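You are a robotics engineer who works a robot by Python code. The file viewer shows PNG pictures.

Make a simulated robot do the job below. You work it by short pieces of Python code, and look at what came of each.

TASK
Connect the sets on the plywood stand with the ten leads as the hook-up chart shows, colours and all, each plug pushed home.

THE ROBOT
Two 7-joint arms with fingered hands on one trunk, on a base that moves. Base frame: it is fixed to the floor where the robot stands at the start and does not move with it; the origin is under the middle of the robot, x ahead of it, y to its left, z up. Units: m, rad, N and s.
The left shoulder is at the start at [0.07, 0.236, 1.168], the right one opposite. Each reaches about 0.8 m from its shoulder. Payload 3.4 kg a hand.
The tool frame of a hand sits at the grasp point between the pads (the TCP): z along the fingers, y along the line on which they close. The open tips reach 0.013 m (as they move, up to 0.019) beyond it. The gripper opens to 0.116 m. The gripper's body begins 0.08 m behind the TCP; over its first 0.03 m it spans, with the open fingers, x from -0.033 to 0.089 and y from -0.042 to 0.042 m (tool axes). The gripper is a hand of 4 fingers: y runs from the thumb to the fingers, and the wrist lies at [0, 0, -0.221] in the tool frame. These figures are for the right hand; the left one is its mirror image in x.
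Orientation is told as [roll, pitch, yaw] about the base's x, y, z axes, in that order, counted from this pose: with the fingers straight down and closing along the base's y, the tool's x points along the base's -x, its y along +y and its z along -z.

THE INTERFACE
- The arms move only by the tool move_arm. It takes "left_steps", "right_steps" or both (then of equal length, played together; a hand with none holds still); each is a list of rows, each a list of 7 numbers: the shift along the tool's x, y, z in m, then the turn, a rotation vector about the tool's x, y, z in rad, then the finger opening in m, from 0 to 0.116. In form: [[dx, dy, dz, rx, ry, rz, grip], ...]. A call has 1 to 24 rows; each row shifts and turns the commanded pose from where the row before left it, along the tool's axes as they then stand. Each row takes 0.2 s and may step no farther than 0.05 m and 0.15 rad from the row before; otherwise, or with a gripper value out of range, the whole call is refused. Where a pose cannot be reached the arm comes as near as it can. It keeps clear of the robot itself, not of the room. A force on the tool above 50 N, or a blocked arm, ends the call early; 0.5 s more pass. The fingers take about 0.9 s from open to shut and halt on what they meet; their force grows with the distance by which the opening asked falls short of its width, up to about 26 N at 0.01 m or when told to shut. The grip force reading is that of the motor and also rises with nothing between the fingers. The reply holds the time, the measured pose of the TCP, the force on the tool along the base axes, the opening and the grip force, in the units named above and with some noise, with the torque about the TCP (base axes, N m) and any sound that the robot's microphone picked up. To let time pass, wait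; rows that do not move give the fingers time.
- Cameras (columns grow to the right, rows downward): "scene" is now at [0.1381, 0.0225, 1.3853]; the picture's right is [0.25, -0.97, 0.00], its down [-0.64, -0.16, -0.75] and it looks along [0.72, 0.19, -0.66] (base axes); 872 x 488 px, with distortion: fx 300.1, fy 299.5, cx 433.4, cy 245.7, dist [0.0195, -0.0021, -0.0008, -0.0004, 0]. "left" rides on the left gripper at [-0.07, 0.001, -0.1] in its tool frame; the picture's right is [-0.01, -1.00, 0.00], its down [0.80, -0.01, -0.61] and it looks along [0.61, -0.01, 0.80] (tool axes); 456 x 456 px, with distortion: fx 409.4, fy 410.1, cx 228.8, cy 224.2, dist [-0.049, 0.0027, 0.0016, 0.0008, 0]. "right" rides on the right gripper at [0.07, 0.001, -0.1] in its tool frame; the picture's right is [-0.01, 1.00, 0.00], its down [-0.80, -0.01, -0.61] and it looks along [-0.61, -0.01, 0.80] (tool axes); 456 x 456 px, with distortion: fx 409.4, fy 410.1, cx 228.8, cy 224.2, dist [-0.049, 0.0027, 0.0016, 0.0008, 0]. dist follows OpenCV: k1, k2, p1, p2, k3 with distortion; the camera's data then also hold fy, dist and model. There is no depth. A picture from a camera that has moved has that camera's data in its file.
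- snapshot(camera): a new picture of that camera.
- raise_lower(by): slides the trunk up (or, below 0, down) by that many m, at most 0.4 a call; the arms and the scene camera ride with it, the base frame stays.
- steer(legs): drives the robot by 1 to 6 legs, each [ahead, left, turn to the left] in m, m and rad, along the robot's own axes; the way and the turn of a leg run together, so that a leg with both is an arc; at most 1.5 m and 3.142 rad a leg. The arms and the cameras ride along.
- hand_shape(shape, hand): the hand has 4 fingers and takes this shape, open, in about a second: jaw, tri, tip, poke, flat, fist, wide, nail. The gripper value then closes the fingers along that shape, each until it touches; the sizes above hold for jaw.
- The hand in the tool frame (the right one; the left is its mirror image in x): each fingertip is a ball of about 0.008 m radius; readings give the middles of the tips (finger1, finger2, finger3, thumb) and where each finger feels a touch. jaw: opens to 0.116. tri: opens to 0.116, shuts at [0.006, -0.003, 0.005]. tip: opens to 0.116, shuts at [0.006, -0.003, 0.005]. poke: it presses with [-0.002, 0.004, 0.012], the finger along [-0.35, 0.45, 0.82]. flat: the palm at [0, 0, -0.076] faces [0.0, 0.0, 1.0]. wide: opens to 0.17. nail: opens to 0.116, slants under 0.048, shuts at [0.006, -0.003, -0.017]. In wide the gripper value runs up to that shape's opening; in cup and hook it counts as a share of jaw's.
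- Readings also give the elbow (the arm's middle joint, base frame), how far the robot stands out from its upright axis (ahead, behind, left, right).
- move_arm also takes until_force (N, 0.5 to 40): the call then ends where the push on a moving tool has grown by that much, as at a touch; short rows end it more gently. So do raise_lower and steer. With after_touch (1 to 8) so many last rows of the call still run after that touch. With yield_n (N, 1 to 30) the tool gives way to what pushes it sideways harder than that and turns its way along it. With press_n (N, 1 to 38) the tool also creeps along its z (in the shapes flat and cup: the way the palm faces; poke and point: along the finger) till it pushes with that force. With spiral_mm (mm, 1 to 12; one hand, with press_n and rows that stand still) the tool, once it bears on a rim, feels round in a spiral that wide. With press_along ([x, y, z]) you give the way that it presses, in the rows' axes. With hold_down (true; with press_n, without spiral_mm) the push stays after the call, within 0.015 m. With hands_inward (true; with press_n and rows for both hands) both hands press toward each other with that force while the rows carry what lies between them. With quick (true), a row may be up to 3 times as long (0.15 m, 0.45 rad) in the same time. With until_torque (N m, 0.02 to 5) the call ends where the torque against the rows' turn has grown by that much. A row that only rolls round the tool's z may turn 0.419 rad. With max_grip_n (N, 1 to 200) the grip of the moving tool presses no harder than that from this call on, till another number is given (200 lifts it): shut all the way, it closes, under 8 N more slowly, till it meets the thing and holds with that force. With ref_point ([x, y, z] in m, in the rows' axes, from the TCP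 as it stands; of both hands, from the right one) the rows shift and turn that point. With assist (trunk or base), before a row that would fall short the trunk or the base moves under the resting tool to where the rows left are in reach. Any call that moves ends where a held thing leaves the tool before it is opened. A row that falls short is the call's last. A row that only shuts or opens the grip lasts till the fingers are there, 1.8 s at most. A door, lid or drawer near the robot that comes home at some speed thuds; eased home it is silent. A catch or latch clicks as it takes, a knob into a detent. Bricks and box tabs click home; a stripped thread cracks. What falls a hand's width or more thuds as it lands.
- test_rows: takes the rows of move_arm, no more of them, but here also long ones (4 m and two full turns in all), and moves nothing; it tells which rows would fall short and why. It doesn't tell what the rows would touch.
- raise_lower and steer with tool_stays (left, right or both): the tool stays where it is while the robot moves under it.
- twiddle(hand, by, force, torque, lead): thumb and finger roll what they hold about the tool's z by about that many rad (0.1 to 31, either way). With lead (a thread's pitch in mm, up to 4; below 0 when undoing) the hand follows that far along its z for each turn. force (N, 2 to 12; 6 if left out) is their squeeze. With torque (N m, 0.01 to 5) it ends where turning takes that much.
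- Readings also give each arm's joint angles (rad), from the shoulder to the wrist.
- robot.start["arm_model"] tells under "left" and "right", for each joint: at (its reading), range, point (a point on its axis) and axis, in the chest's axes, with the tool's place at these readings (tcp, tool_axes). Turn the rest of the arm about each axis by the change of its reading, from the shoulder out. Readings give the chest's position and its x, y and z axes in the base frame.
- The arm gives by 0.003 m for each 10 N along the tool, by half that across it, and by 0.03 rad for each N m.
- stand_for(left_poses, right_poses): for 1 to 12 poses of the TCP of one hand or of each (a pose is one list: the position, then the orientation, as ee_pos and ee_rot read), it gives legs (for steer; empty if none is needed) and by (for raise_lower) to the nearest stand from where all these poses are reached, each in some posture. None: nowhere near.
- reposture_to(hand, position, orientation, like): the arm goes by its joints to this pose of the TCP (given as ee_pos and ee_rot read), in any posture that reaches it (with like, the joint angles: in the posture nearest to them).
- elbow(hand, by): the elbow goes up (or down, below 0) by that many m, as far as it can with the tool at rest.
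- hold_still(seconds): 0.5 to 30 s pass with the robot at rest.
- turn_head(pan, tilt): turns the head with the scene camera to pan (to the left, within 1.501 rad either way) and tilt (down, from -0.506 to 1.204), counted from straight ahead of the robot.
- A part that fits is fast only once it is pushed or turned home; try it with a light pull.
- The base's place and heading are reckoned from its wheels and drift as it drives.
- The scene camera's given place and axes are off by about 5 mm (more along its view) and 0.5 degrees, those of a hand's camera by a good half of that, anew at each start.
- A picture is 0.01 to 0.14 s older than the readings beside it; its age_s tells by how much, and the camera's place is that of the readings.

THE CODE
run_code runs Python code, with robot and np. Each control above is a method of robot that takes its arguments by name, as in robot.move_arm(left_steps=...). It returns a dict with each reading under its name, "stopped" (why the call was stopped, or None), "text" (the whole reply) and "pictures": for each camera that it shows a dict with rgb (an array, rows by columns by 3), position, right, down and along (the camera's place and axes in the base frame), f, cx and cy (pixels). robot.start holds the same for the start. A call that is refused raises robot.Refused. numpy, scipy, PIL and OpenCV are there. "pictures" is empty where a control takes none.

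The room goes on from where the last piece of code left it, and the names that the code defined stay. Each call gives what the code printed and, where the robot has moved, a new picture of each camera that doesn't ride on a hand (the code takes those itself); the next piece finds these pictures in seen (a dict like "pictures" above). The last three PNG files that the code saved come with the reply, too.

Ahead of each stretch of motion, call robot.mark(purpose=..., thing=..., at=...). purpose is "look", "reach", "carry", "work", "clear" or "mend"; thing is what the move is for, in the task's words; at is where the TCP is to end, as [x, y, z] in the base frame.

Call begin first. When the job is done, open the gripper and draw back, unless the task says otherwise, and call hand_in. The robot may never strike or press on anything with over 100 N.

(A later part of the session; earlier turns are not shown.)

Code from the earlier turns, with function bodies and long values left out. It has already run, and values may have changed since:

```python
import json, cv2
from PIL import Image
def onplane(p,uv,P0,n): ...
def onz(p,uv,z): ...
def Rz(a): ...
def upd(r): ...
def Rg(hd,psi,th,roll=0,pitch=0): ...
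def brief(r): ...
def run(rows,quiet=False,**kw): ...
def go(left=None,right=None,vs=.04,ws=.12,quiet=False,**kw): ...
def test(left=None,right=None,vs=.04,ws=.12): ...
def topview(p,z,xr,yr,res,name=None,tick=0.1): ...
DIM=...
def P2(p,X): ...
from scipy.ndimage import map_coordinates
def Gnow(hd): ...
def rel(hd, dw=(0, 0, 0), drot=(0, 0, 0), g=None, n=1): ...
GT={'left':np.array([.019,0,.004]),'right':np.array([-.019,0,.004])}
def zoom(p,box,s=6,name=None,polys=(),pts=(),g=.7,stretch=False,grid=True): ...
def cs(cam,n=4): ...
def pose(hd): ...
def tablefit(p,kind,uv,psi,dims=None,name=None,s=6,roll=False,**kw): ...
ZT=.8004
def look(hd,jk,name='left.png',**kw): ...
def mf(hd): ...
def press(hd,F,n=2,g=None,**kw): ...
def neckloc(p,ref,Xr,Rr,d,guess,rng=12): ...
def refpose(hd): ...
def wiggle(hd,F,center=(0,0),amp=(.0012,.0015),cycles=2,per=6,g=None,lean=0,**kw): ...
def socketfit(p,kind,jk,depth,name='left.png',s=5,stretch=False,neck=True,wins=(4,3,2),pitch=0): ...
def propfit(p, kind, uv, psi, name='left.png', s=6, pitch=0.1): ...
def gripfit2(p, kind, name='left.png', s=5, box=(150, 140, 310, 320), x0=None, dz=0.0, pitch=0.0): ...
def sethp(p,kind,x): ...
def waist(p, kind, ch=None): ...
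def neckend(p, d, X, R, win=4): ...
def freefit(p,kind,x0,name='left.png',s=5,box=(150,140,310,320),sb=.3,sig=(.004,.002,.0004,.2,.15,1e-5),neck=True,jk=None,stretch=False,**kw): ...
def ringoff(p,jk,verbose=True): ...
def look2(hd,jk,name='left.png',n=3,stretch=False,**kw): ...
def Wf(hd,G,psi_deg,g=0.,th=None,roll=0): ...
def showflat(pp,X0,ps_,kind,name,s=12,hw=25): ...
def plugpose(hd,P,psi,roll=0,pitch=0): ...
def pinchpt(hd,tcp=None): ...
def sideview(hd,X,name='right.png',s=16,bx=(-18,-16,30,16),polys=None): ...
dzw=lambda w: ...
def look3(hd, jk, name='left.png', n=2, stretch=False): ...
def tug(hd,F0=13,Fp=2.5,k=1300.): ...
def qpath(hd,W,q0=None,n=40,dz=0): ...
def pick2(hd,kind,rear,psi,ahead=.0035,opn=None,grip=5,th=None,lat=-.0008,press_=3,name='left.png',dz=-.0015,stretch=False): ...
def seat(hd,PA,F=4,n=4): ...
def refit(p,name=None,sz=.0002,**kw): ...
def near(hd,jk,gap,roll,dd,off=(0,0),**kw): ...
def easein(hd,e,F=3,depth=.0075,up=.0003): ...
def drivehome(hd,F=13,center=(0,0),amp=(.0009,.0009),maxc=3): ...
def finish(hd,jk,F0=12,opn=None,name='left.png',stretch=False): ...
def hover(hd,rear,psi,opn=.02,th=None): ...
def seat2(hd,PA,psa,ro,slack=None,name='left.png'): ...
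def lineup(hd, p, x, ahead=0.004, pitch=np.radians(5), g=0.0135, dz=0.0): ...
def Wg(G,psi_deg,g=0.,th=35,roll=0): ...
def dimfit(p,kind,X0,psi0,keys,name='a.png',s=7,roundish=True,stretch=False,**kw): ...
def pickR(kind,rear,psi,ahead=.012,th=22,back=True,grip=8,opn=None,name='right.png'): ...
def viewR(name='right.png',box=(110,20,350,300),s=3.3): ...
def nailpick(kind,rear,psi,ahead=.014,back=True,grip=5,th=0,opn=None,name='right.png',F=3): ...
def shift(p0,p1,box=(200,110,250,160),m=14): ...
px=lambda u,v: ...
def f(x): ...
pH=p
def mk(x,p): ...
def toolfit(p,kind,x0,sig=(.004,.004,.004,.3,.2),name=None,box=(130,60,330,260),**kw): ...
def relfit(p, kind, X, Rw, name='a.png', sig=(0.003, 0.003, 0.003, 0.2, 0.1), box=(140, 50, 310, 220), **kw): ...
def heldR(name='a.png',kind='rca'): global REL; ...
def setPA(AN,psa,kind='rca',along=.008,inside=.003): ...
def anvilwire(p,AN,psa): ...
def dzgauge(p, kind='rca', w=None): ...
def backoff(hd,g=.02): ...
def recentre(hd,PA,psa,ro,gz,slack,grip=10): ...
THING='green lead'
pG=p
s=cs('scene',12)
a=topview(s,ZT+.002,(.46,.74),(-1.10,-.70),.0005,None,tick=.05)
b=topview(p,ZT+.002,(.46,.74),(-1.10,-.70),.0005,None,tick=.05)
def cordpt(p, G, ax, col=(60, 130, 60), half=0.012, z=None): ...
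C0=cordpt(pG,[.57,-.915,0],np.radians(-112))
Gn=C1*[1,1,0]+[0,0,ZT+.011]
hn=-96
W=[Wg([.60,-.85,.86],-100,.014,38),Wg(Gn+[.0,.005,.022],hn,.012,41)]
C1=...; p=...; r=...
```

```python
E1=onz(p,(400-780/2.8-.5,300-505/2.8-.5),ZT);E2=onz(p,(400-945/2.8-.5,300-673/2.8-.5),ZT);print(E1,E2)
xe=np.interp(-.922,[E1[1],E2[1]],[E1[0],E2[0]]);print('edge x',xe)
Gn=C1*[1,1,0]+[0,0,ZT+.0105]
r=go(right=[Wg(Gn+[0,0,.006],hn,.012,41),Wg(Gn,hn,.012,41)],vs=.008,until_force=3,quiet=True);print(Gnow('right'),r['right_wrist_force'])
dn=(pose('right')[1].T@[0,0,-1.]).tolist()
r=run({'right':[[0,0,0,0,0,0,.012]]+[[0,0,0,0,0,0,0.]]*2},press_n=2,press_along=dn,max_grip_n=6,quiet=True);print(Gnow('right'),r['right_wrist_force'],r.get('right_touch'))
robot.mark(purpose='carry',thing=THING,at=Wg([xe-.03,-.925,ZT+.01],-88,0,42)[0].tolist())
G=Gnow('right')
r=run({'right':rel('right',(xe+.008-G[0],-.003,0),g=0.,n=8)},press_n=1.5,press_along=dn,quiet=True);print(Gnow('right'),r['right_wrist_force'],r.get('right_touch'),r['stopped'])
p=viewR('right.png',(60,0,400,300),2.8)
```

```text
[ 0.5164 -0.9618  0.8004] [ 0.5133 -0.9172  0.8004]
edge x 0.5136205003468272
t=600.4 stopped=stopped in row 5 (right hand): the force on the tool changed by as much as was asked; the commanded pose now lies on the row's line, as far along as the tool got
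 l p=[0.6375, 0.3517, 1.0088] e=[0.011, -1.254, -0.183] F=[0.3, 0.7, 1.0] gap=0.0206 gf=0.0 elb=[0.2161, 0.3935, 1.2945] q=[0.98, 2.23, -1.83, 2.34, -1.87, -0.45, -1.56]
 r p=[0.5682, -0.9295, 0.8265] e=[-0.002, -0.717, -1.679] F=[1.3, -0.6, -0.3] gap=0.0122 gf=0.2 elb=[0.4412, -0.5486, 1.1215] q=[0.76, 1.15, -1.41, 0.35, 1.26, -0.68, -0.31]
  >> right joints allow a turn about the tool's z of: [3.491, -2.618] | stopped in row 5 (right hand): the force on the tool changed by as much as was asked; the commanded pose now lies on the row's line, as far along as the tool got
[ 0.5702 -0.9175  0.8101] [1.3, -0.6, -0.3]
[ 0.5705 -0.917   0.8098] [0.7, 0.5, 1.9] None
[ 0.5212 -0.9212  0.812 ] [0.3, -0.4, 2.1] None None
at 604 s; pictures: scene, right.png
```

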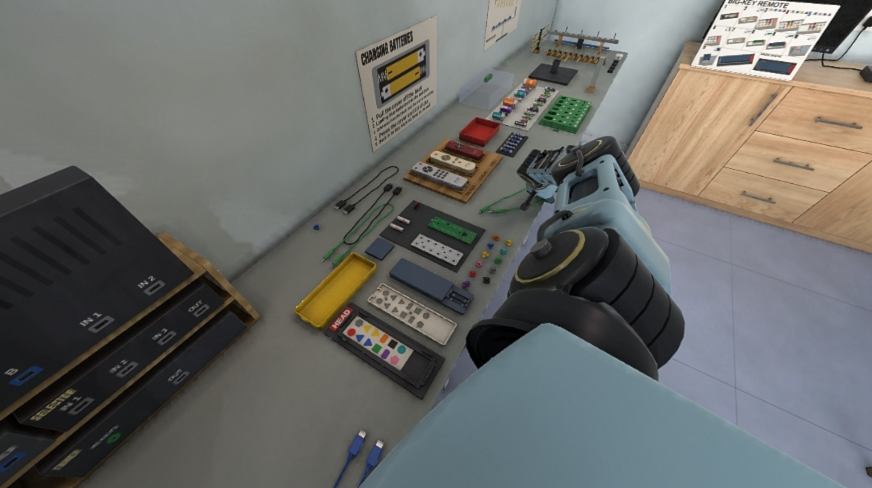

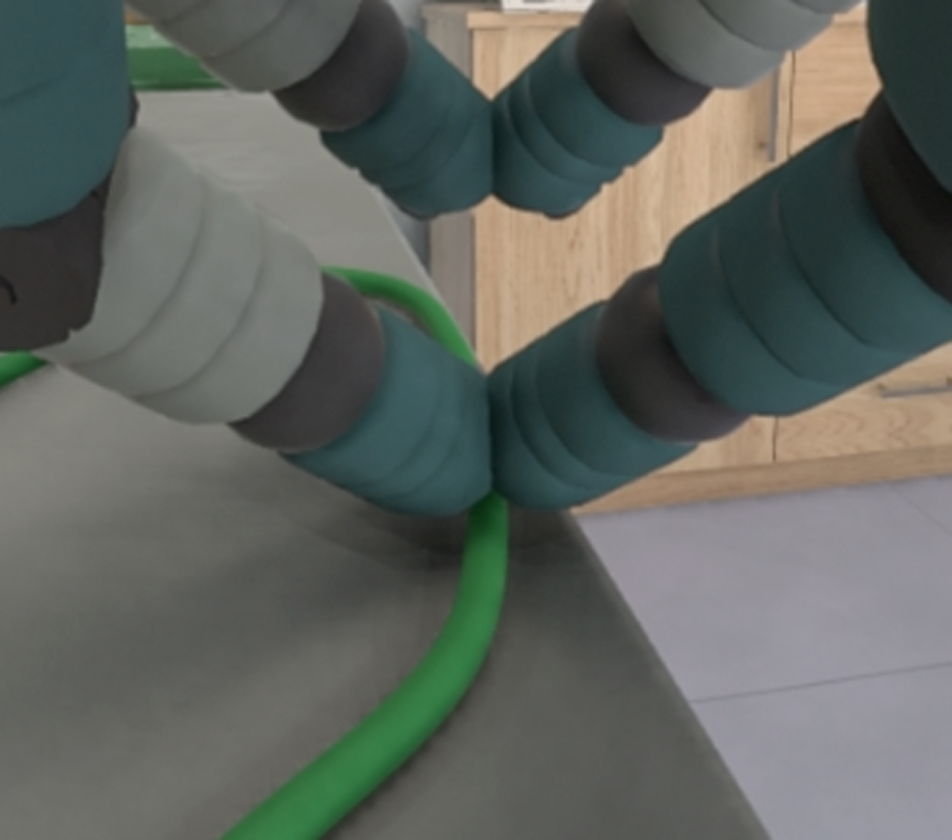

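```python
G=Gnow('right');z0=G[2]-.001
W=[Wg([xe-.009,G[1],z0],hn+1,0,41),Wg([xe-.02,G[1],z0-.003],hn+4,0,41),Wg([xe-.036,G[1],z0-.005],-88,0,42,roll=0)]
r=go(right=W,vs=.007,ws=.05,until_force=5,quiet=True);print(Gnow('right'),r['right_wrist_force'],r.get('right_touch'),r['stopped'])
p=viewR('right.png',(60,0,400,300),2.8)
s=cs('scene',6);zoom(s,(470,170,560,230),11,'b.png',stretch=True)
```

```text
[ 0.4768 -0.923   0.805 ] [0.0, -0.1, -0.4] None None
at 606 s; pictures: scene, right.png, b.png
```

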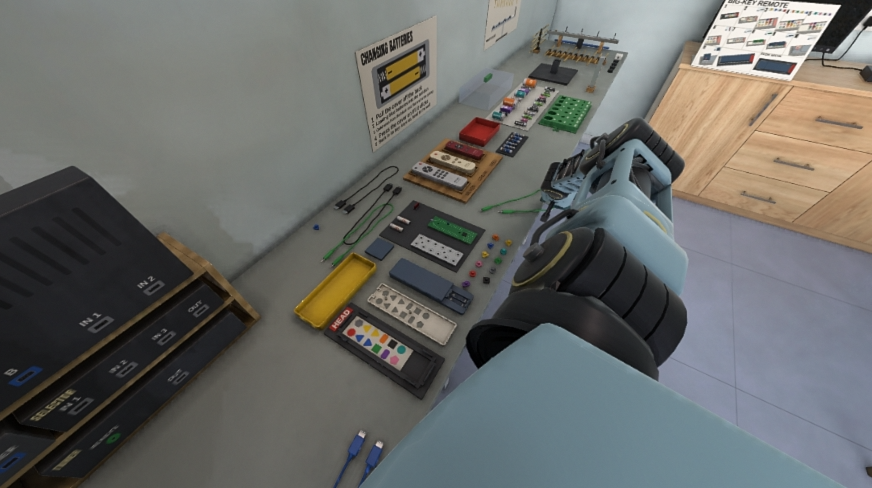

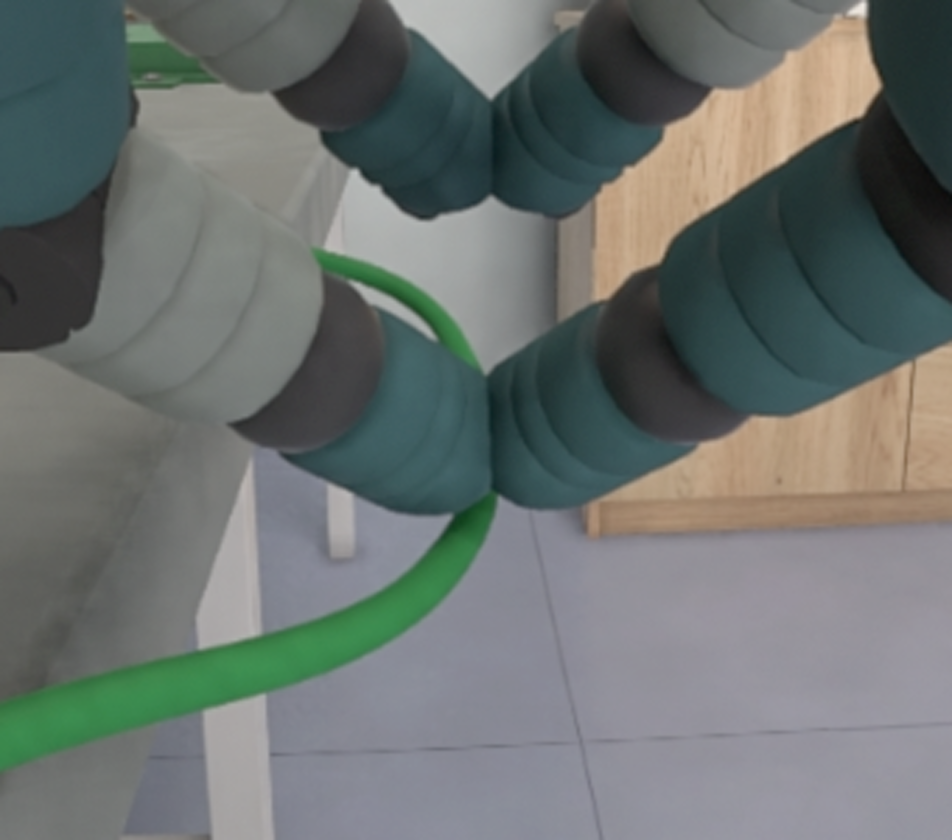

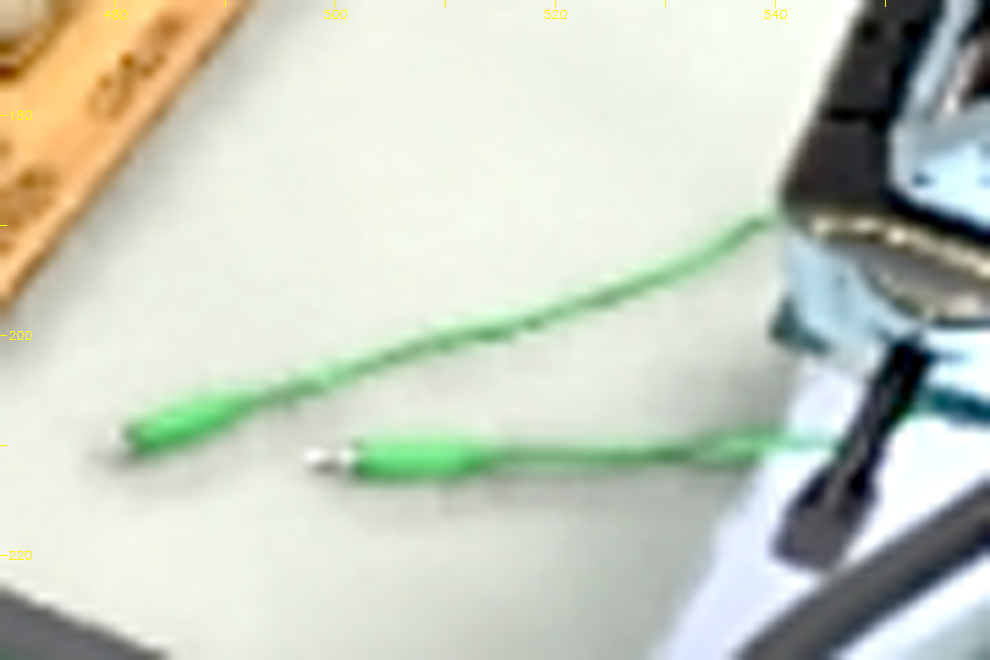

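```python
G=Gnow('right')
robot.mark(purpose='reach',thing=THING,at=Wg([G[0],G[1],.785],-88,0,42,roll=20)[0].tolist())
r=run({'right':[[0,0,0,0,0,0,.016]]},quiet=True)
r=go(right=[Wg([G[0]+.001,G[1],G[2]-.006],-88,.016,41,roll=12),Wg([G[0],G[1],.785],-88,.016,40,roll=22)],vs=.007,ws=.08,until_force=4,quiet=True);print(Gnow('right'),r['right_wrist_force'],r.get('right_touch'),r['stopped'])
p=viewR('right.png',(60,0,400,300),2.8)
```

```text
[ 0.476 -0.921  0.784] [0.3, -1.1, 0.1] None None
at 611 s; pictures: scene, right.png
```

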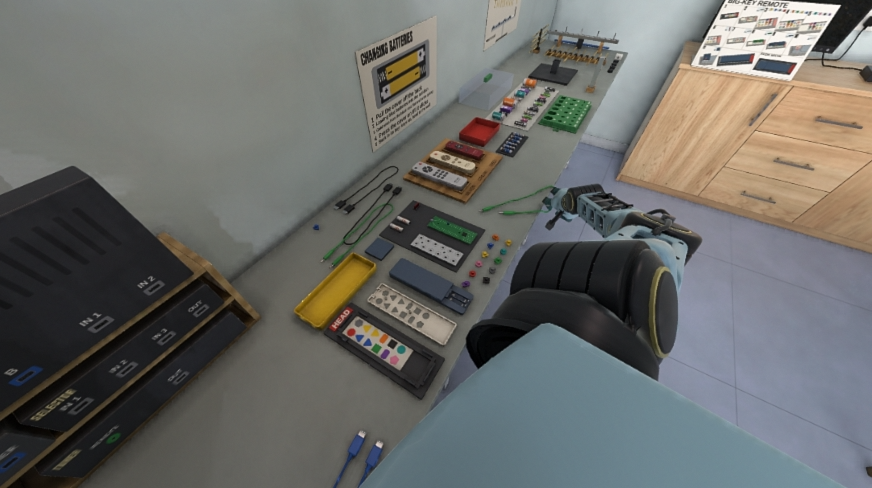

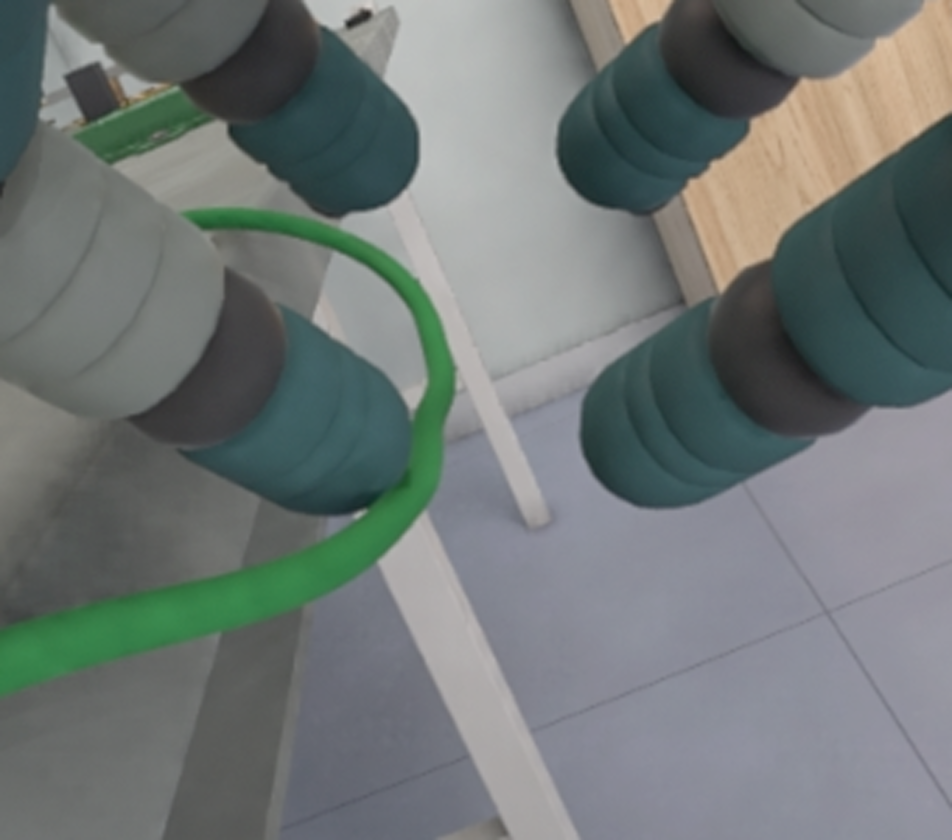

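```python
o,R=pose('right');Bi=o+R@(GT['right']+[0,.016,0]);print(Bi)
def Wball(B,ph,g,th,roll,b=None):
    R=Rg('right',np.radians(ph),np.radians(th),np.radians(roll));return (np.array(B)-R@(GT['right']+[0,.008+g/2 if b is None else b,0]),R,g)
W=[Wball(Bi+[.005,0,.001],-88,.016,40,28),Wball(Bi+[.007,0,-.003],-88,.016,40,45)]
r=test(right=W)
if 'every row' in r['text']:
    r=go(right=W,vs=.012,ws=.08,until_force=4,quiet=True);print(Gnow('right'),r['right_wrist_force'],r.get('right_touch'),r['stopped'],r['right_elbow'])
    p=viewR('right.png',(60,0,400,300),2.8)
```

```text
[ 0.4908 -0.9205  0.79  ]
5 rows: every row is in reach
right fingertips at the last pose, as now bent (base frame): [[0.499, -0.922, 0.788], [0.484, -0.952, 0.804], [0.461, -0.953, 0.782], [0.476, -0.923, 0.765]]
[ 0.487  -0.9221  0.7749] [0.5, -1.3, -0.4] None None [0.3283, -0.5284, 1.0545]
at 614 s; pictures: scene, right.png
```

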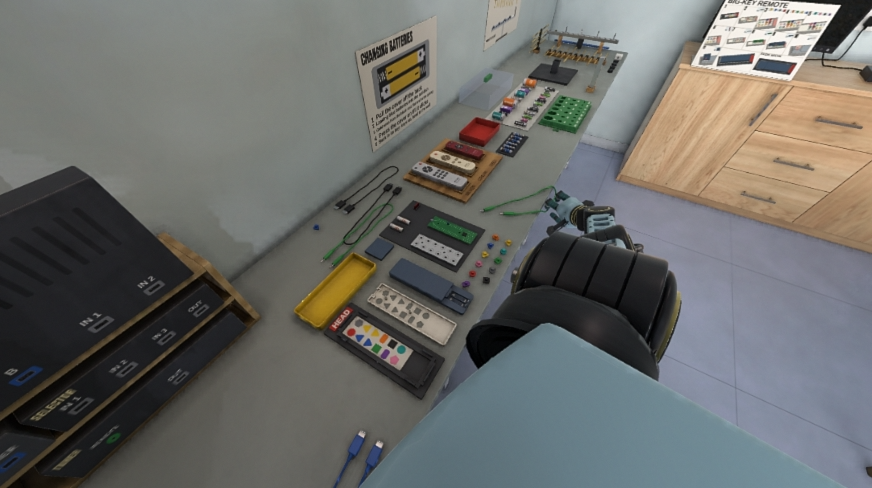

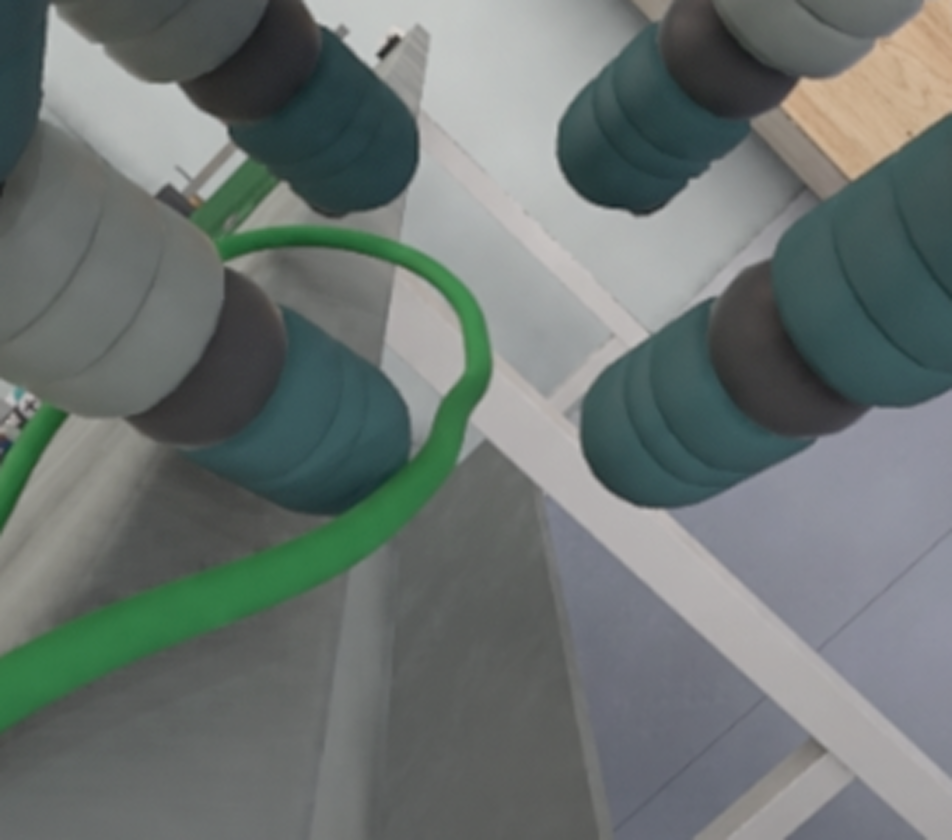

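```python
def tracecord(p,uv0,dir0,n=40,step=4,maxw=30,green=True):
    im=cv2.GaussianBlur(p['rgb'].astype(np.float32),(0,0),.6);l=np.log(im+6)
    sc=l[...,1]-l[...,2]*.6-l[...,0]*.4 if green else -l.mean(2);uv=np.array(uv0,float);d=np.array(dir0,float);d/=np.linalg.norm(d);out=[]
    for i in range(n):
        nn=np.array([-d[1],d[0]]);ts=np.arange(-maxw/2-4,maxw/2+4,.25);q=uv+ts[:,None]*nn
        if q.min()<0 or q.max()>455: break
        pr=map_coordinates(sc,[q[:,1],q[:,0]],order=1);m=len(ts)//2;k=m-12+pr[m-12:m+12].argmax();top=pr[k];res=[]
        for sg in(-1,1):
            lo=np.percentile(pr[:k] if sg<0 else pr[k:],15);h=(top+lo)/2;j=k
            while 0<j<len(pr)-1 and pr[j]>h:j+=sg
            res.append(ts[j]-sg*.25*(h-pr[j])/(pr[j-sg]-pr[j]+1e-9))
        c=uv+nn*np.mean(res);out.append(np.r_[c,res[1]-res[0]])
        if len(out)>1: e=out[-1][:2]-out[max(-3,-len(out))][:2];d=e/np.linalg.norm(e)
        uv=c+d*step
    return np.array(out)
T=tracecord(pG,(197,90),(0,1),n=12)
dia=np.mean([w*((onz(pG,(u,v),ZT+.003)-pG['position'])@pG['along'])/pG['f'] for u,v,w in T]);print('dia',dia)
p=cs('right',10);T=tracecord(p,(400-100/2.8,300-645/2.8),(-1,.4),n=62)
o,R=p['tcp'];pts=[]
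for u,v,w in T[::2]:
    z=dia*p['f']/w;X=onplane(p,(u,v),np.array(p['position'])+z*np.array(p['along']),p['along']);print(round(u),round(v),round(w,1),np.round(R.T@(X-o)*1e3,1),np.round(X,3))
Image.fromarray(zoom(p,(60,0,400,300),2.8,None,pts=[(t[:2],(255,0,0)) for t in T],grid=False)[::-1,::-1].copy()).save('right.png')
```

```text
dia 0.0036852418283955454
364 69 22.0 [ 48.8  24.4 -28.2] [ 0.5   -0.878  0.796]
357 73 21.7 [ 48.1  23.4 -27.6] [ 0.499 -0.879  0.796]
349 76 21.4 [ 47.4  22.4 -26.9] [ 0.498 -0.88   0.795]
342 79 21.1 [ 46.7  21.3 -26.3] [ 0.498 -0.881  0.794]
334 81 20.9 [ 46.   20.2 -25.8] [ 0.497 -0.882  0.794]
327 84 20.4 [ 45.1  19.2 -24.4] [ 0.497 -0.883  0.793]
319 87 20.2 [ 44.4  18.  -23.9] [ 0.496 -0.884  0.792]
312 90 19.7 [ 43.4  17.  -22.4] [ 0.495 -0.886  0.791]
304 92 19.3 [ 42.4  15.9 -21.1] [ 0.495 -0.888  0.79 ]
297 95 18.7 [ 41.   14.8 -19. ] [ 0.495 -0.89   0.788]
290 99 18.1 [ 39.5  13.8 -16.7] [ 0.495 -0.893  0.787]
283 102 17.5 [ 38.   12.6 -14.6] [ 0.494 -0.895  0.786]
276 106 16.6 [ 35.5  11.7 -10.3] [ 0.495 -0.9    0.784]
269 111 16.5 [ 34.4  10.3 -10.3] [ 0.494 -0.901  0.784]
263 116 16.0 [32.6  9.1 -8.7] [ 0.493 -0.903  0.783]
257 121 15.9 [31.2  7.8 -8.6] [ 0.491 -0.904  0.782]
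251 127 14.8 [27.4  6.8 -3.1] [ 0.492 -0.911  0.78 ]
245 132 12.8 [19.6  5.8 10.8] [ 0.496 -0.926  0.776]
241 139 12.2 [15.5  4.7 15.1] [ 0.496 -0.932  0.775]
239 147 10.7 [ 5.5  4.3 29.8] [ 0.5   -0.949  0.771]
236 155 10.2 [ 0.1  3.4 34.7] [ 0.5   -0.956  0.77 ]
231 161 8.8 [-12.5   1.5  53.3] [ 0.503 -0.977  0.765]
228 169 9.7 [-7.9  0.4 38.5] [ 0.496 -0.965  0.77 ]
228 177 8.0 [-27.4   0.3  65.3] [ 0.503 -0.997  0.764]
230 185 7.6 [-35.5   1.   71.5] [ 0.504 -1.007  0.765]
233 192 7.6 [-38.4   2.7  69.4] [ 0.502 -1.008  0.769]
239 198 7.1 [-48.2   5.6  78.9] [ 0.506 -1.021  0.77 ]
245 203 7.0 [-51.9   9.   79.7] [ 0.507 -1.024  0.774]
252 207 6.7 [-59.   13.2  86.2] [ 0.511 -1.034  0.776]
260 210 6.9 [-56.1  16.8  79.3] [ 0.51  -1.027  0.781]
267 212 6.7 [-61.1  21.4  84.2] [ 0.514 -1.034  0.784]
at 614 s; pictures: right.png
```

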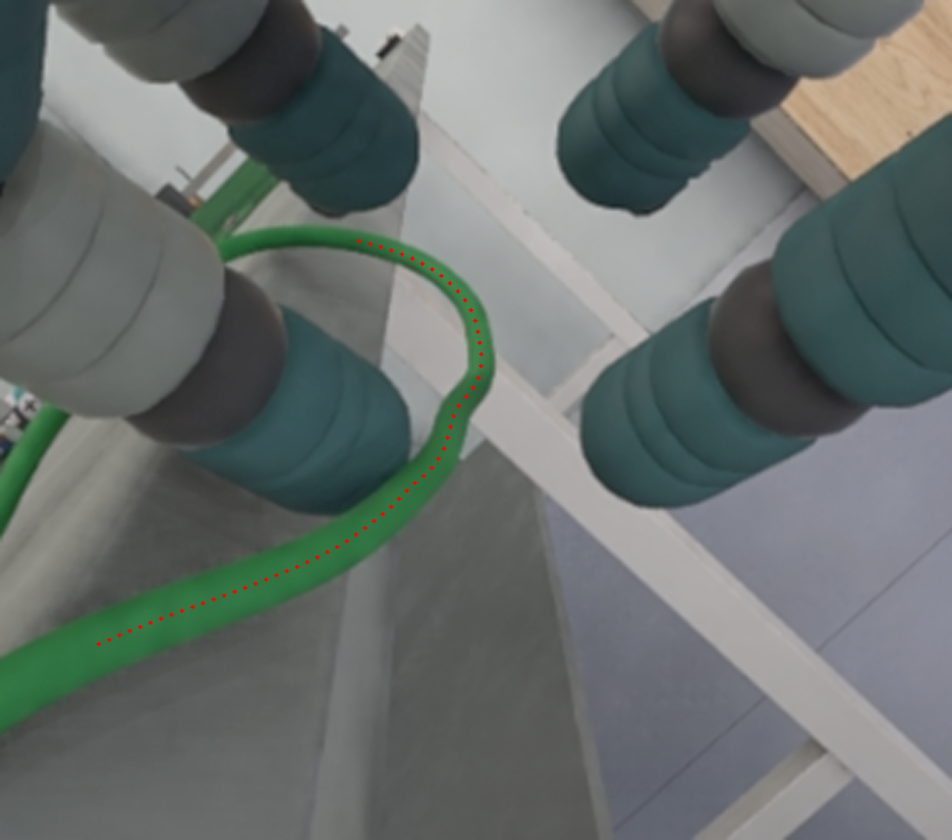

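```python
W=[Wg([.492,-.915,.776],-88,.02,42,roll=60),Wg([.4995,-.908,.778],-88,.02,44,roll=76)]
r=test(right=W)
if 'every row' in r['text']:
    r=go(right=W,vs=.012,ws=.08,until_force=3.5,quiet=True);print(Gnow('right'),r['right_wrist_force'],r.get('right_touch'),r['stopped'],r['right_elbow'])
    p=viewR('right.png',(60,0,400,300),2.8)
```

```text
6 rows: right hand would fall short: row 2, 3, 4, 5 (row 2: the arm is stretched; short by 0.001 m and 0.052 rad; the last pose is in reach with the trunk moved by -0.15 m; with assist the robot looks for a place from which the rows are in reach)
right fingertips at the last pose, as now bent (base frame): [[0.504, -0.908, 0.795], [0.48, -0.937, 0.801], [0.472, -0.937, 0.77], [0.496, -0.909, 0.764]]
at 614 s; pictures: scene
```

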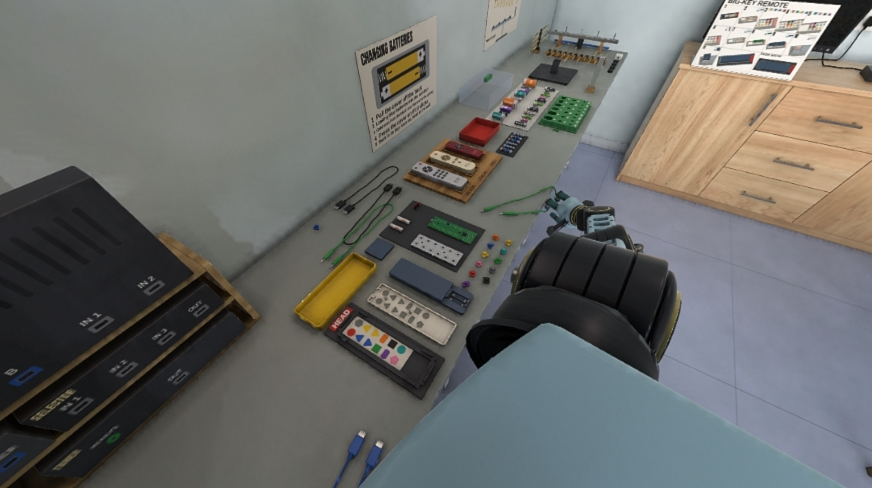

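```python
for (y,th,rl,hd_) in((-.902,48,64,-88),(-.90,50,62,-88),(-.895,50,60,-90),(-.89,52,58,-90)):
    W=[Wg([.490,(y-.922)/2,.777],hd_,.014,(th+40)/2,roll=(rl+45)/2),Wg([.4975,y,.778],hd_,.013,th,roll=rl)]
    r=test(right=W,vs=.012,ws=.08)
    if 'every row' in r['text']: print(y,th,rl);break
if 'every row' in r['text']:
    r=go(right=W,vs=.012,ws=.08,until_force=3.5,quiet=True);print(Gnow('right'),r['right_wrist_force'],r.get('right_touch'),r['stopped'],r['right_elbow'])
    p=viewR('right.png',(60,0,400,300),2.8)
```

```text
6 rows: every row is in reach
right fingertips at the last pose, as now bent (base frame): [[0.505, -0.902, 0.794], [0.481, -0.929, 0.806], [0.467, -0.929, 0.777], [0.491, -0.903, 0.766]]
-0.902 48 64
t=616.8 stopped=stopped in row 6 (right hand): the force on the tool changed by as much as was asked; the commanded pose now lies on the row's line, as far along as the tool got
 l p=[0.6362, 0.3505, 1.0089] e=[0.014, -1.256, -0.184] F=[0.3, 0.3, -0.2] gap=0.0206 gf=0.1 elb=[0.2131, 0.3928, 1.2947] q=[0.99, 2.23, -1.83, 2.34, -1.87, -0.45, -1.56]
 r p=[0.4815, -0.9127, 0.7881] e=[1.258, -0.325, -2.324] F=[-5.5, -0.7, 0.7] gap=0.0140 gf=0.0 elb=[0.3334, -0.4952, 1.0177] q=[-0.12, 0.64, 1.28, 0.48, 2.07, -0.6, -2.33]
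  >> right_touch: [[0.0232, 0.0137, 0.0134], -, -, -] | right joints allow a turn about the tool's z of: [5.411, -0.698] | stopped in row 6 (right hand): the force on the tool changed by as much as was asked; the commanded pose now lies on the row's line, as far along as the tool got
[ 0.4961 -0.9006  0.779 ] [-5.5, -0.7, 0.7] [[0.0232, 0.0137, 0.0134], None, None, None] stopped in row 6 (right hand): the force on the tool changed by as much as was asked; the commanded pose now lies on the row's line, as far along as the tool got [0.3334, -0.4952, 1.0177]
at 617 s; pictures: scene, right.png
```

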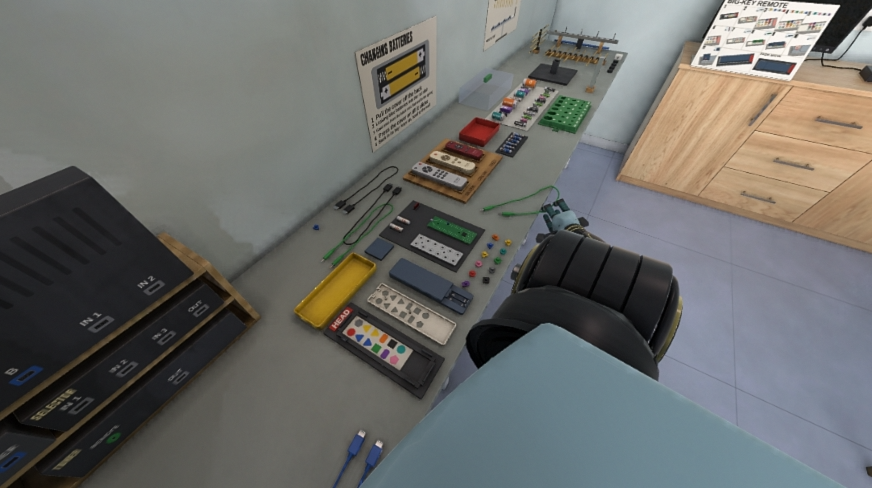

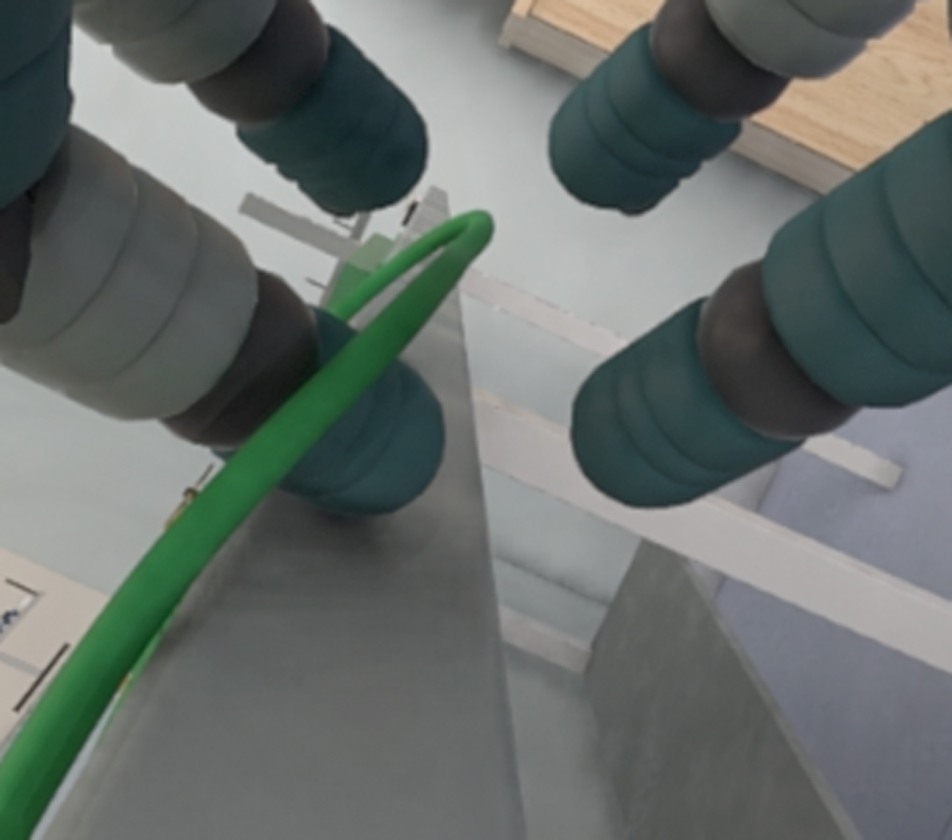

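```python
r=run({'right':rel('right',(-.003,0,0),g=.013)+[[0,0,0,0,0,0,0.]]},max_grip_n=10,quiet=True)
p=viewR('a.png',(60,0,400,300),2.2)
W=[Wg([.488,-.90,.80],-88,0,46,roll=48),Wg([.505,-.89,.845],-88,0,42,roll=20),Wg([.55,-.88,.92],-85,0,35)]
robot.mark(purpose='carry',thing=THING,at=W[-1][0].tolist())
r=go(right=W,vs=.022,ws=.1);p=viewR('right.png',(60,0,400,330),2.6)
s=cs('scene',6);zoom(s,(450,130,590,250),7,'b.png',stretch=True)
```

```text
t=622.4 stopped=None
 l p=[0.6366, 0.3516, 1.0095] e=[0.014, -1.255, -0.186] F=[0.8, 0.7, -0.5] gap=0.0206 gf=0.1 elb=[0.2131, 0.3928, 1.2947] q=[0.99, 2.23, -1.83, 2.34, -1.87, -0.45, -1.56]
 r p=[0.5527, -0.8906, 0.9354] e=[0.004, -0.613, -1.483] F=[0.3, -1.3, -0.1] gap=0.0001 gf=10.0 elb=[0.305, -0.5734, 1.1393] q=[-0.7, 1.18, 0.79, 1.23, 0.77, -1.15, -0.56]
  >> right joints allow a turn about the tool's z of: [4.887, -2.443]
at 622 s; pictures: scene, a.png, right.png, b.png
```

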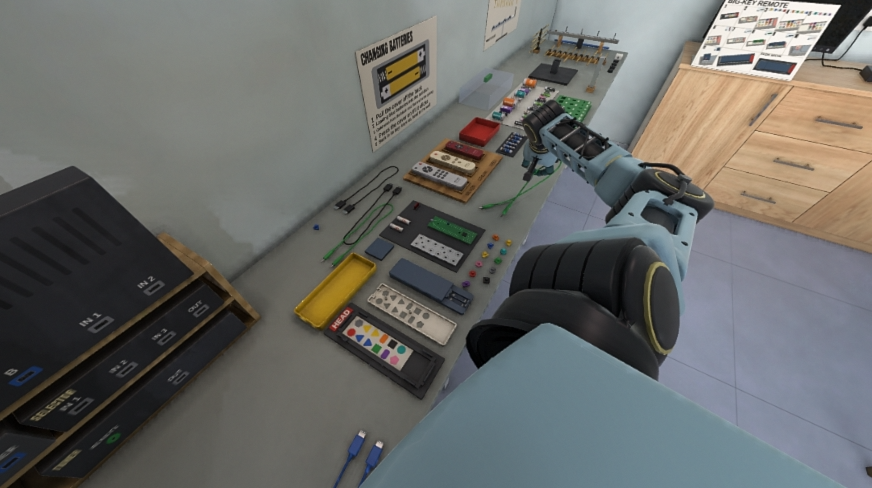

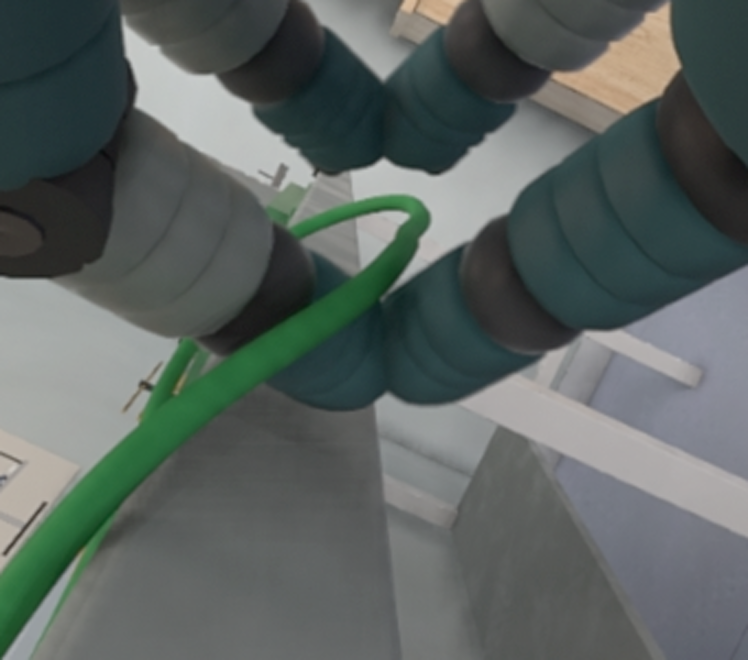

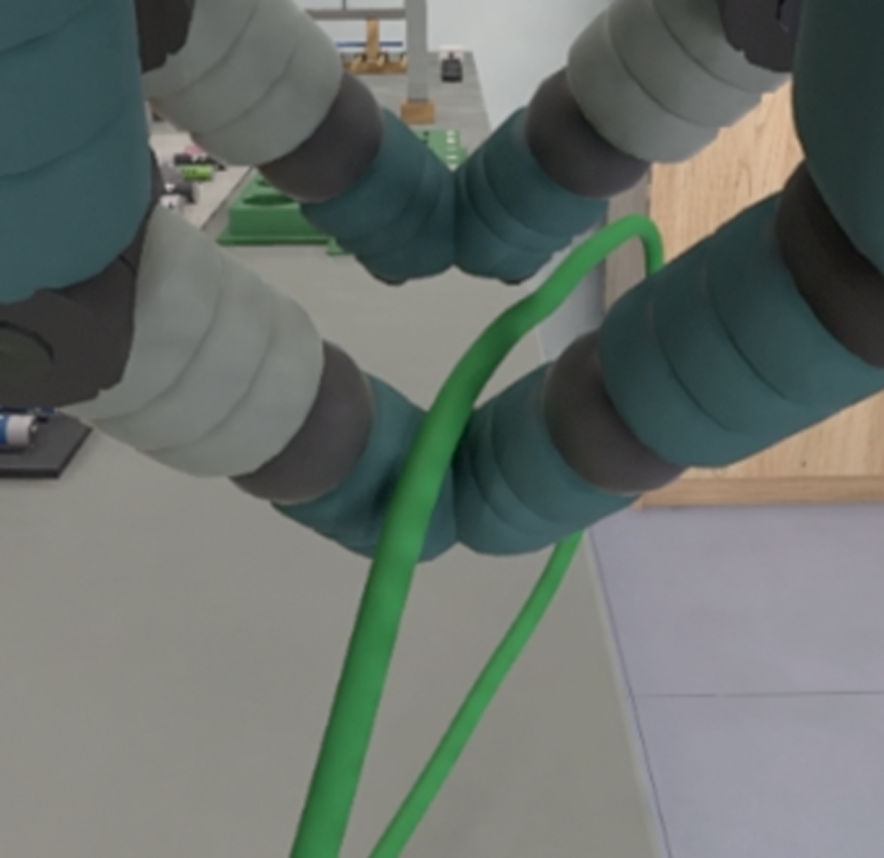

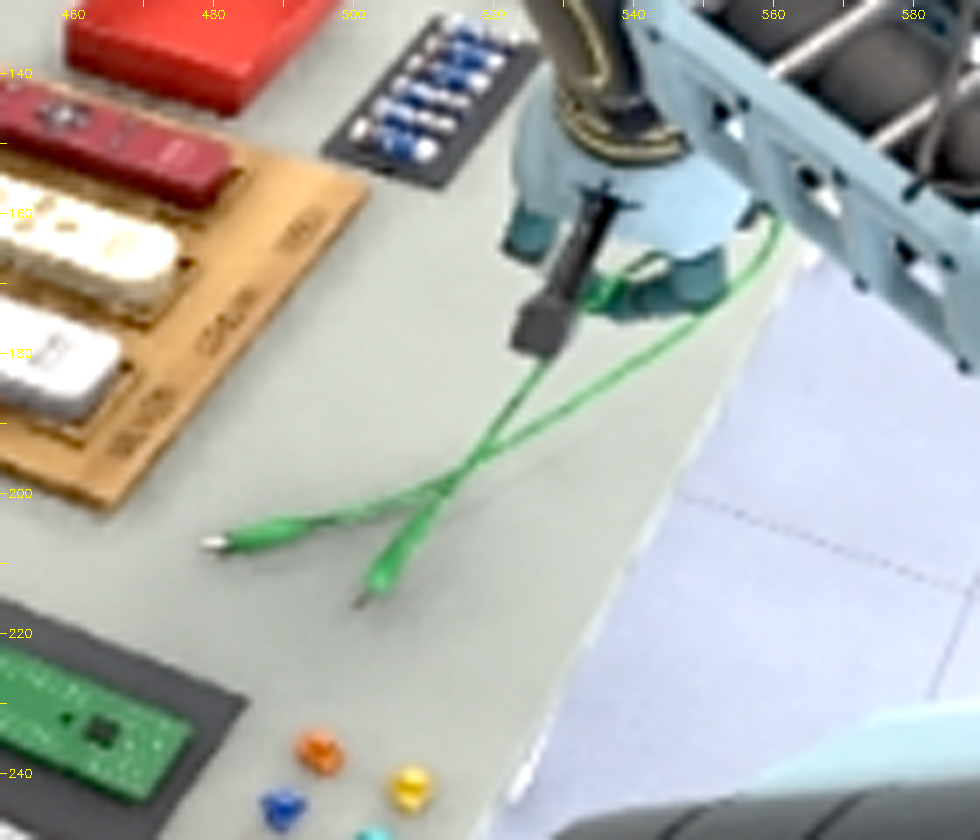

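```python
W=[Wg([.60,-.87,1.06],-80,0,35),Wg([.62,-.84,1.24],-70,0,40)]
W2=[Wg([.64,-.70,1.28],-50,0,40),Wg([.66,-.48,1.29],-15,0,38),Wg([.68,-.22,1.28],25,0,35),Wg([.69,0.0,1.25],55,0,35)]
r=test(right=W+W2,vs=.035)
if 'every row' in r['text']:
    robot.mark(purpose='carry',thing=THING,at=W[-1][0].tolist())
    r=go(right=W,vs=.03,ws=.1);p=viewR('right.png',(60,0,400,330),2.2)
    s=cs('scene',4);zoom(s,(420,20,620,260),4,'b.png',stretch=True)
```

```text
36 rows: right hand would fall short: row 23, 24 (row 23: joint 2 at its end (1 is at the shoulder); short by 0.018 m and 0.035 rad; another posture of the arm reaches the last pose; with assist the robot looks for a place from which the rows are in reach)
right fingertips at the last pose, as now bent (base frame): [[0.683, 0.005, 1.246], [0.702, 0.03, 1.268], [0.71, 0.025, 1.268], [0.692, -0.001, 1.248]]
at 622 s; pictures: scene
```

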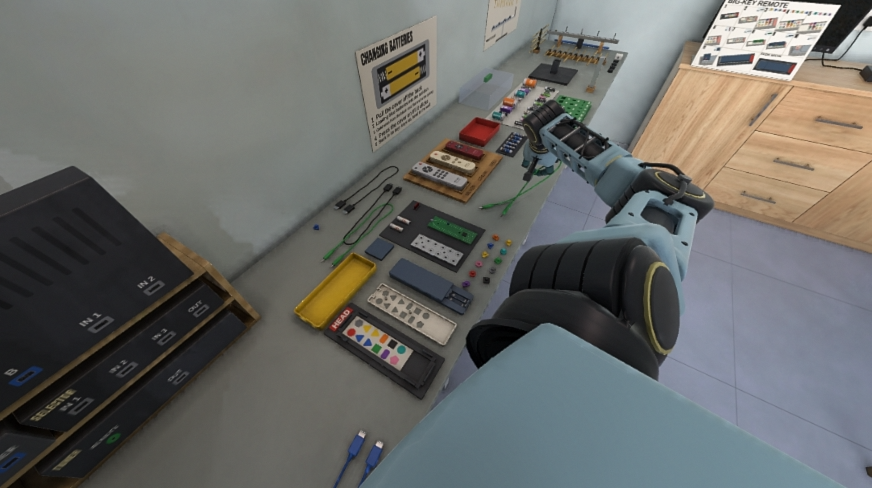

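```python
def lay(h1,h2,h3,th=30): return [Wg([.68,-.22,1.28],h1,0,th),Wg([.73,0.02,1.24],h2,0,th),Wg([.66,.16,1.06],h3,0,th),Wg([.615,.10,.96],h3,0,th),Wg([.55,.215,.83],h3,0,th)]
for hs in((10,30,45),(0,10,20),(25,55,85)):
  for th in(30,45):
    print(hs,th,end=' ');r=test(right=W+W2[:2]+lay(*hs,th),vs=.035)
```

```text
(10, 30, 45) 30 53 rows: right hand would fall short: row 15, 16, 17, 18, 19, 20, 21, 22, 23, 24 (row 15: joint 2 at its end (1 is at the shoulder); short by 0.048 m and 0.07 rad; no clear posture reaches the last pose from here; it does with the base 0.0 m ahead and 0.1 to the left; it does with the tool turned by [0.314, 0.314, 0.262] rad about the base axes; with assist the robot looks for a place from which the rows are in reach)
right fingertips at the last pose, as now bent (base frame): [[0.542, 0.221, 0.827], [0.566, 0.243, 0.845], [0.573, 0.236, 0.845], [0.55, 0.213, 0.828]]
(10, 30, 45) 45 53 rows: right hand would fall short: row 15, 16, 17, 18, 19, 20, 21, 22, 23, 24 (row 15: joint 2 at its end (1 is at the shoulder); short by 0.005 m and 0.0 rad; no clear posture reaches the last pose from here; it does with the base 0.0 m ahead and 0.1 to the left; it does with the tool turned by [0.14, 0.14, 0.192] rad about the base axes; with assist the robot looks for a place from which the rows are in reach)
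right fingertips at the last pose, as now bent (base frame): [[0.542, 0.221, 0.827], [0.562, 0.239, 0.854], [0.569, 0.232, 0.854], [0.55, 0.213, 0.829]]
(0, 10, 20) 30 53 rows: right hand would fall short: row 15, 16, 17, 18, 19, 20, 21, 22, 23, 24 (row 15: joint 2 at its end (1 is at the shoulder); short by 0.071 m and 0.035 rad; no clear posture reaches the last pose from here; it does with the base 0.0 m ahead and 0.1 to the left and the trunk moved by -0.3; it does with the tool turned by [0.419, 0.157, 0.262] rad about the base axes; with assist the robot looks for a place from which the rows are in reach)
right fingertips at the last pose, as now bent (base frame): [[0.545, 0.222, 0.827], [0.576, 0.232, 0.846], [0.58, 0.223, 0.846], [0.549, 0.212, 0.828]]
(0, 10, 20) 45 53 rows: right hand would fall short: row 15, 16, 17, 18, 19, 20, 21, 22, 23, 24 (row 15: joint 2 at its end (1 is at the shoulder); short by 0.048 m and 0.017 rad; no clear posture reaches the last pose from here; it does with the base -0.071 m ahead and 0.071 to the left and the trunk moved by -0.3; it does with the tool turned by [0.349, 0.122, 0.367] rad about the base axes; with assist the robot looks for a place from which the rows are in reach)
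right fingertips at the last pose, as now bent (base frame): [[0.545, 0.222, 0.827], [0.571, 0.23, 0.854], [0.575, 0.221, 0.854], [0.549, 0.212, 0.829]]
(25, 55, 85) 30 53 rows: right hand would fall short: row 15, 16, 17, 18, 19, 20, 21, 22, 23, 24 (row 15: joint 2 at its end (1 is at the shoulder); short by 0.019 m and 0.035 rad; the last pose is in reach with the trunk moved by -0.1 m; with assist the robot looks for a place from which the rows are in reach)
right fingertips at the last pose, as now bent (base frame): [[0.539, 0.216, 0.827], [0.543, 0.249, 0.846], [0.553, 0.248, 0.846], [0.55, 0.216, 0.828]]
(25, 55, 85) 45 53 rows: right hand would fall short: row 16, 17, 18, 19, 20, 21, 22, 23, 24 (row 16: joint 2 at its end (1 is at the shoulder); short by 0.023 m and 0.052 rad; another posture of the arm reaches the last pose; with assist the robot looks for a place from which the rows are in reach)
right fingertips at the last pose, as now bent (base frame): [[0.539, 0.217, 0.827], [0.543, 0.243, 0.854], [0.553, 0.243, 0.854], [0.55, 0.216, 0.828]]
at 622 s; pictures: scene
```

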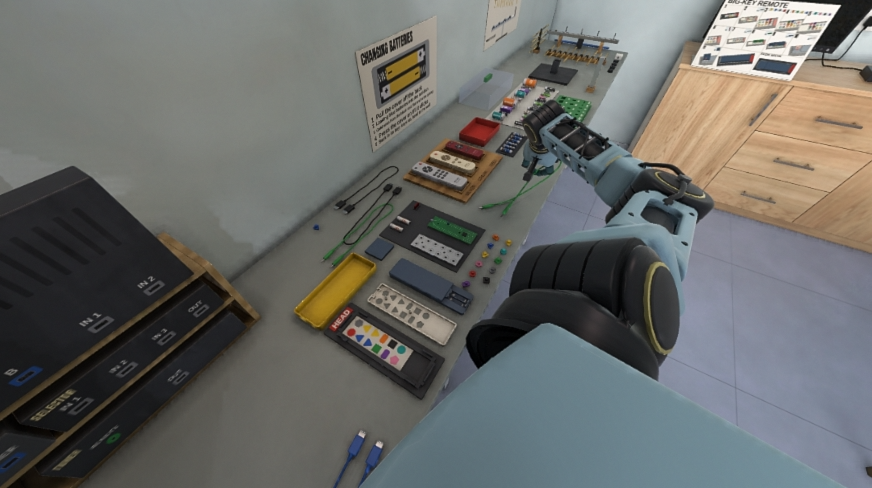

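```python
r=upd(robot.elbow(hand='right',by=.085));brief(r)
r=test(right=W+W2[:2]+lay(25,60,100,38),vs=.035)
```

```text
t=623.5 stopped=None
 l p=[0.6367, 0.3517, 1.0091] e=[0.014, -1.254, -0.185] F=[0.1, -0.9, 0.5] gap=0.0206 gf=0.1 elb=[0.2154, 0.3989, 1.2928] q=[0.99, 2.23, -1.84, 2.34, -1.87, -0.45, -1.56]
 r p=[0.5517, -0.8909, 0.9346] e=[0.005, -0.613, -1.483] F=[-0.3, -0.5, -0.4] gap=0.0001 gf=9.6 elb=[0.3068, -0.5778, 1.1823] q=[-1.11, 1.3, 0.94, 1.22, 0.96, -1.02, -0.44]
  >> right hand out of reach, approached as far as the arm can: row 1
53 rows: right hand would fall short: row 16, 17, 18, 19, 20, 21, 22, 23, 24 (row 16: joint 2 at its end (1 is at the shoulder); short by 0.048 m and 0.122 rad; another posture of the arm reaches the last pose; with assist the robot looks for a place from which the rows are in reach)
right fingertips at the last pose, as now bent (base frame): [[0.539, 0.215, 0.828], [0.534, 0.245, 0.851], [0.544, 0.246, 0.851], [0.549, 0.217, 0.829]]
at 624 s; pictures: scene
```

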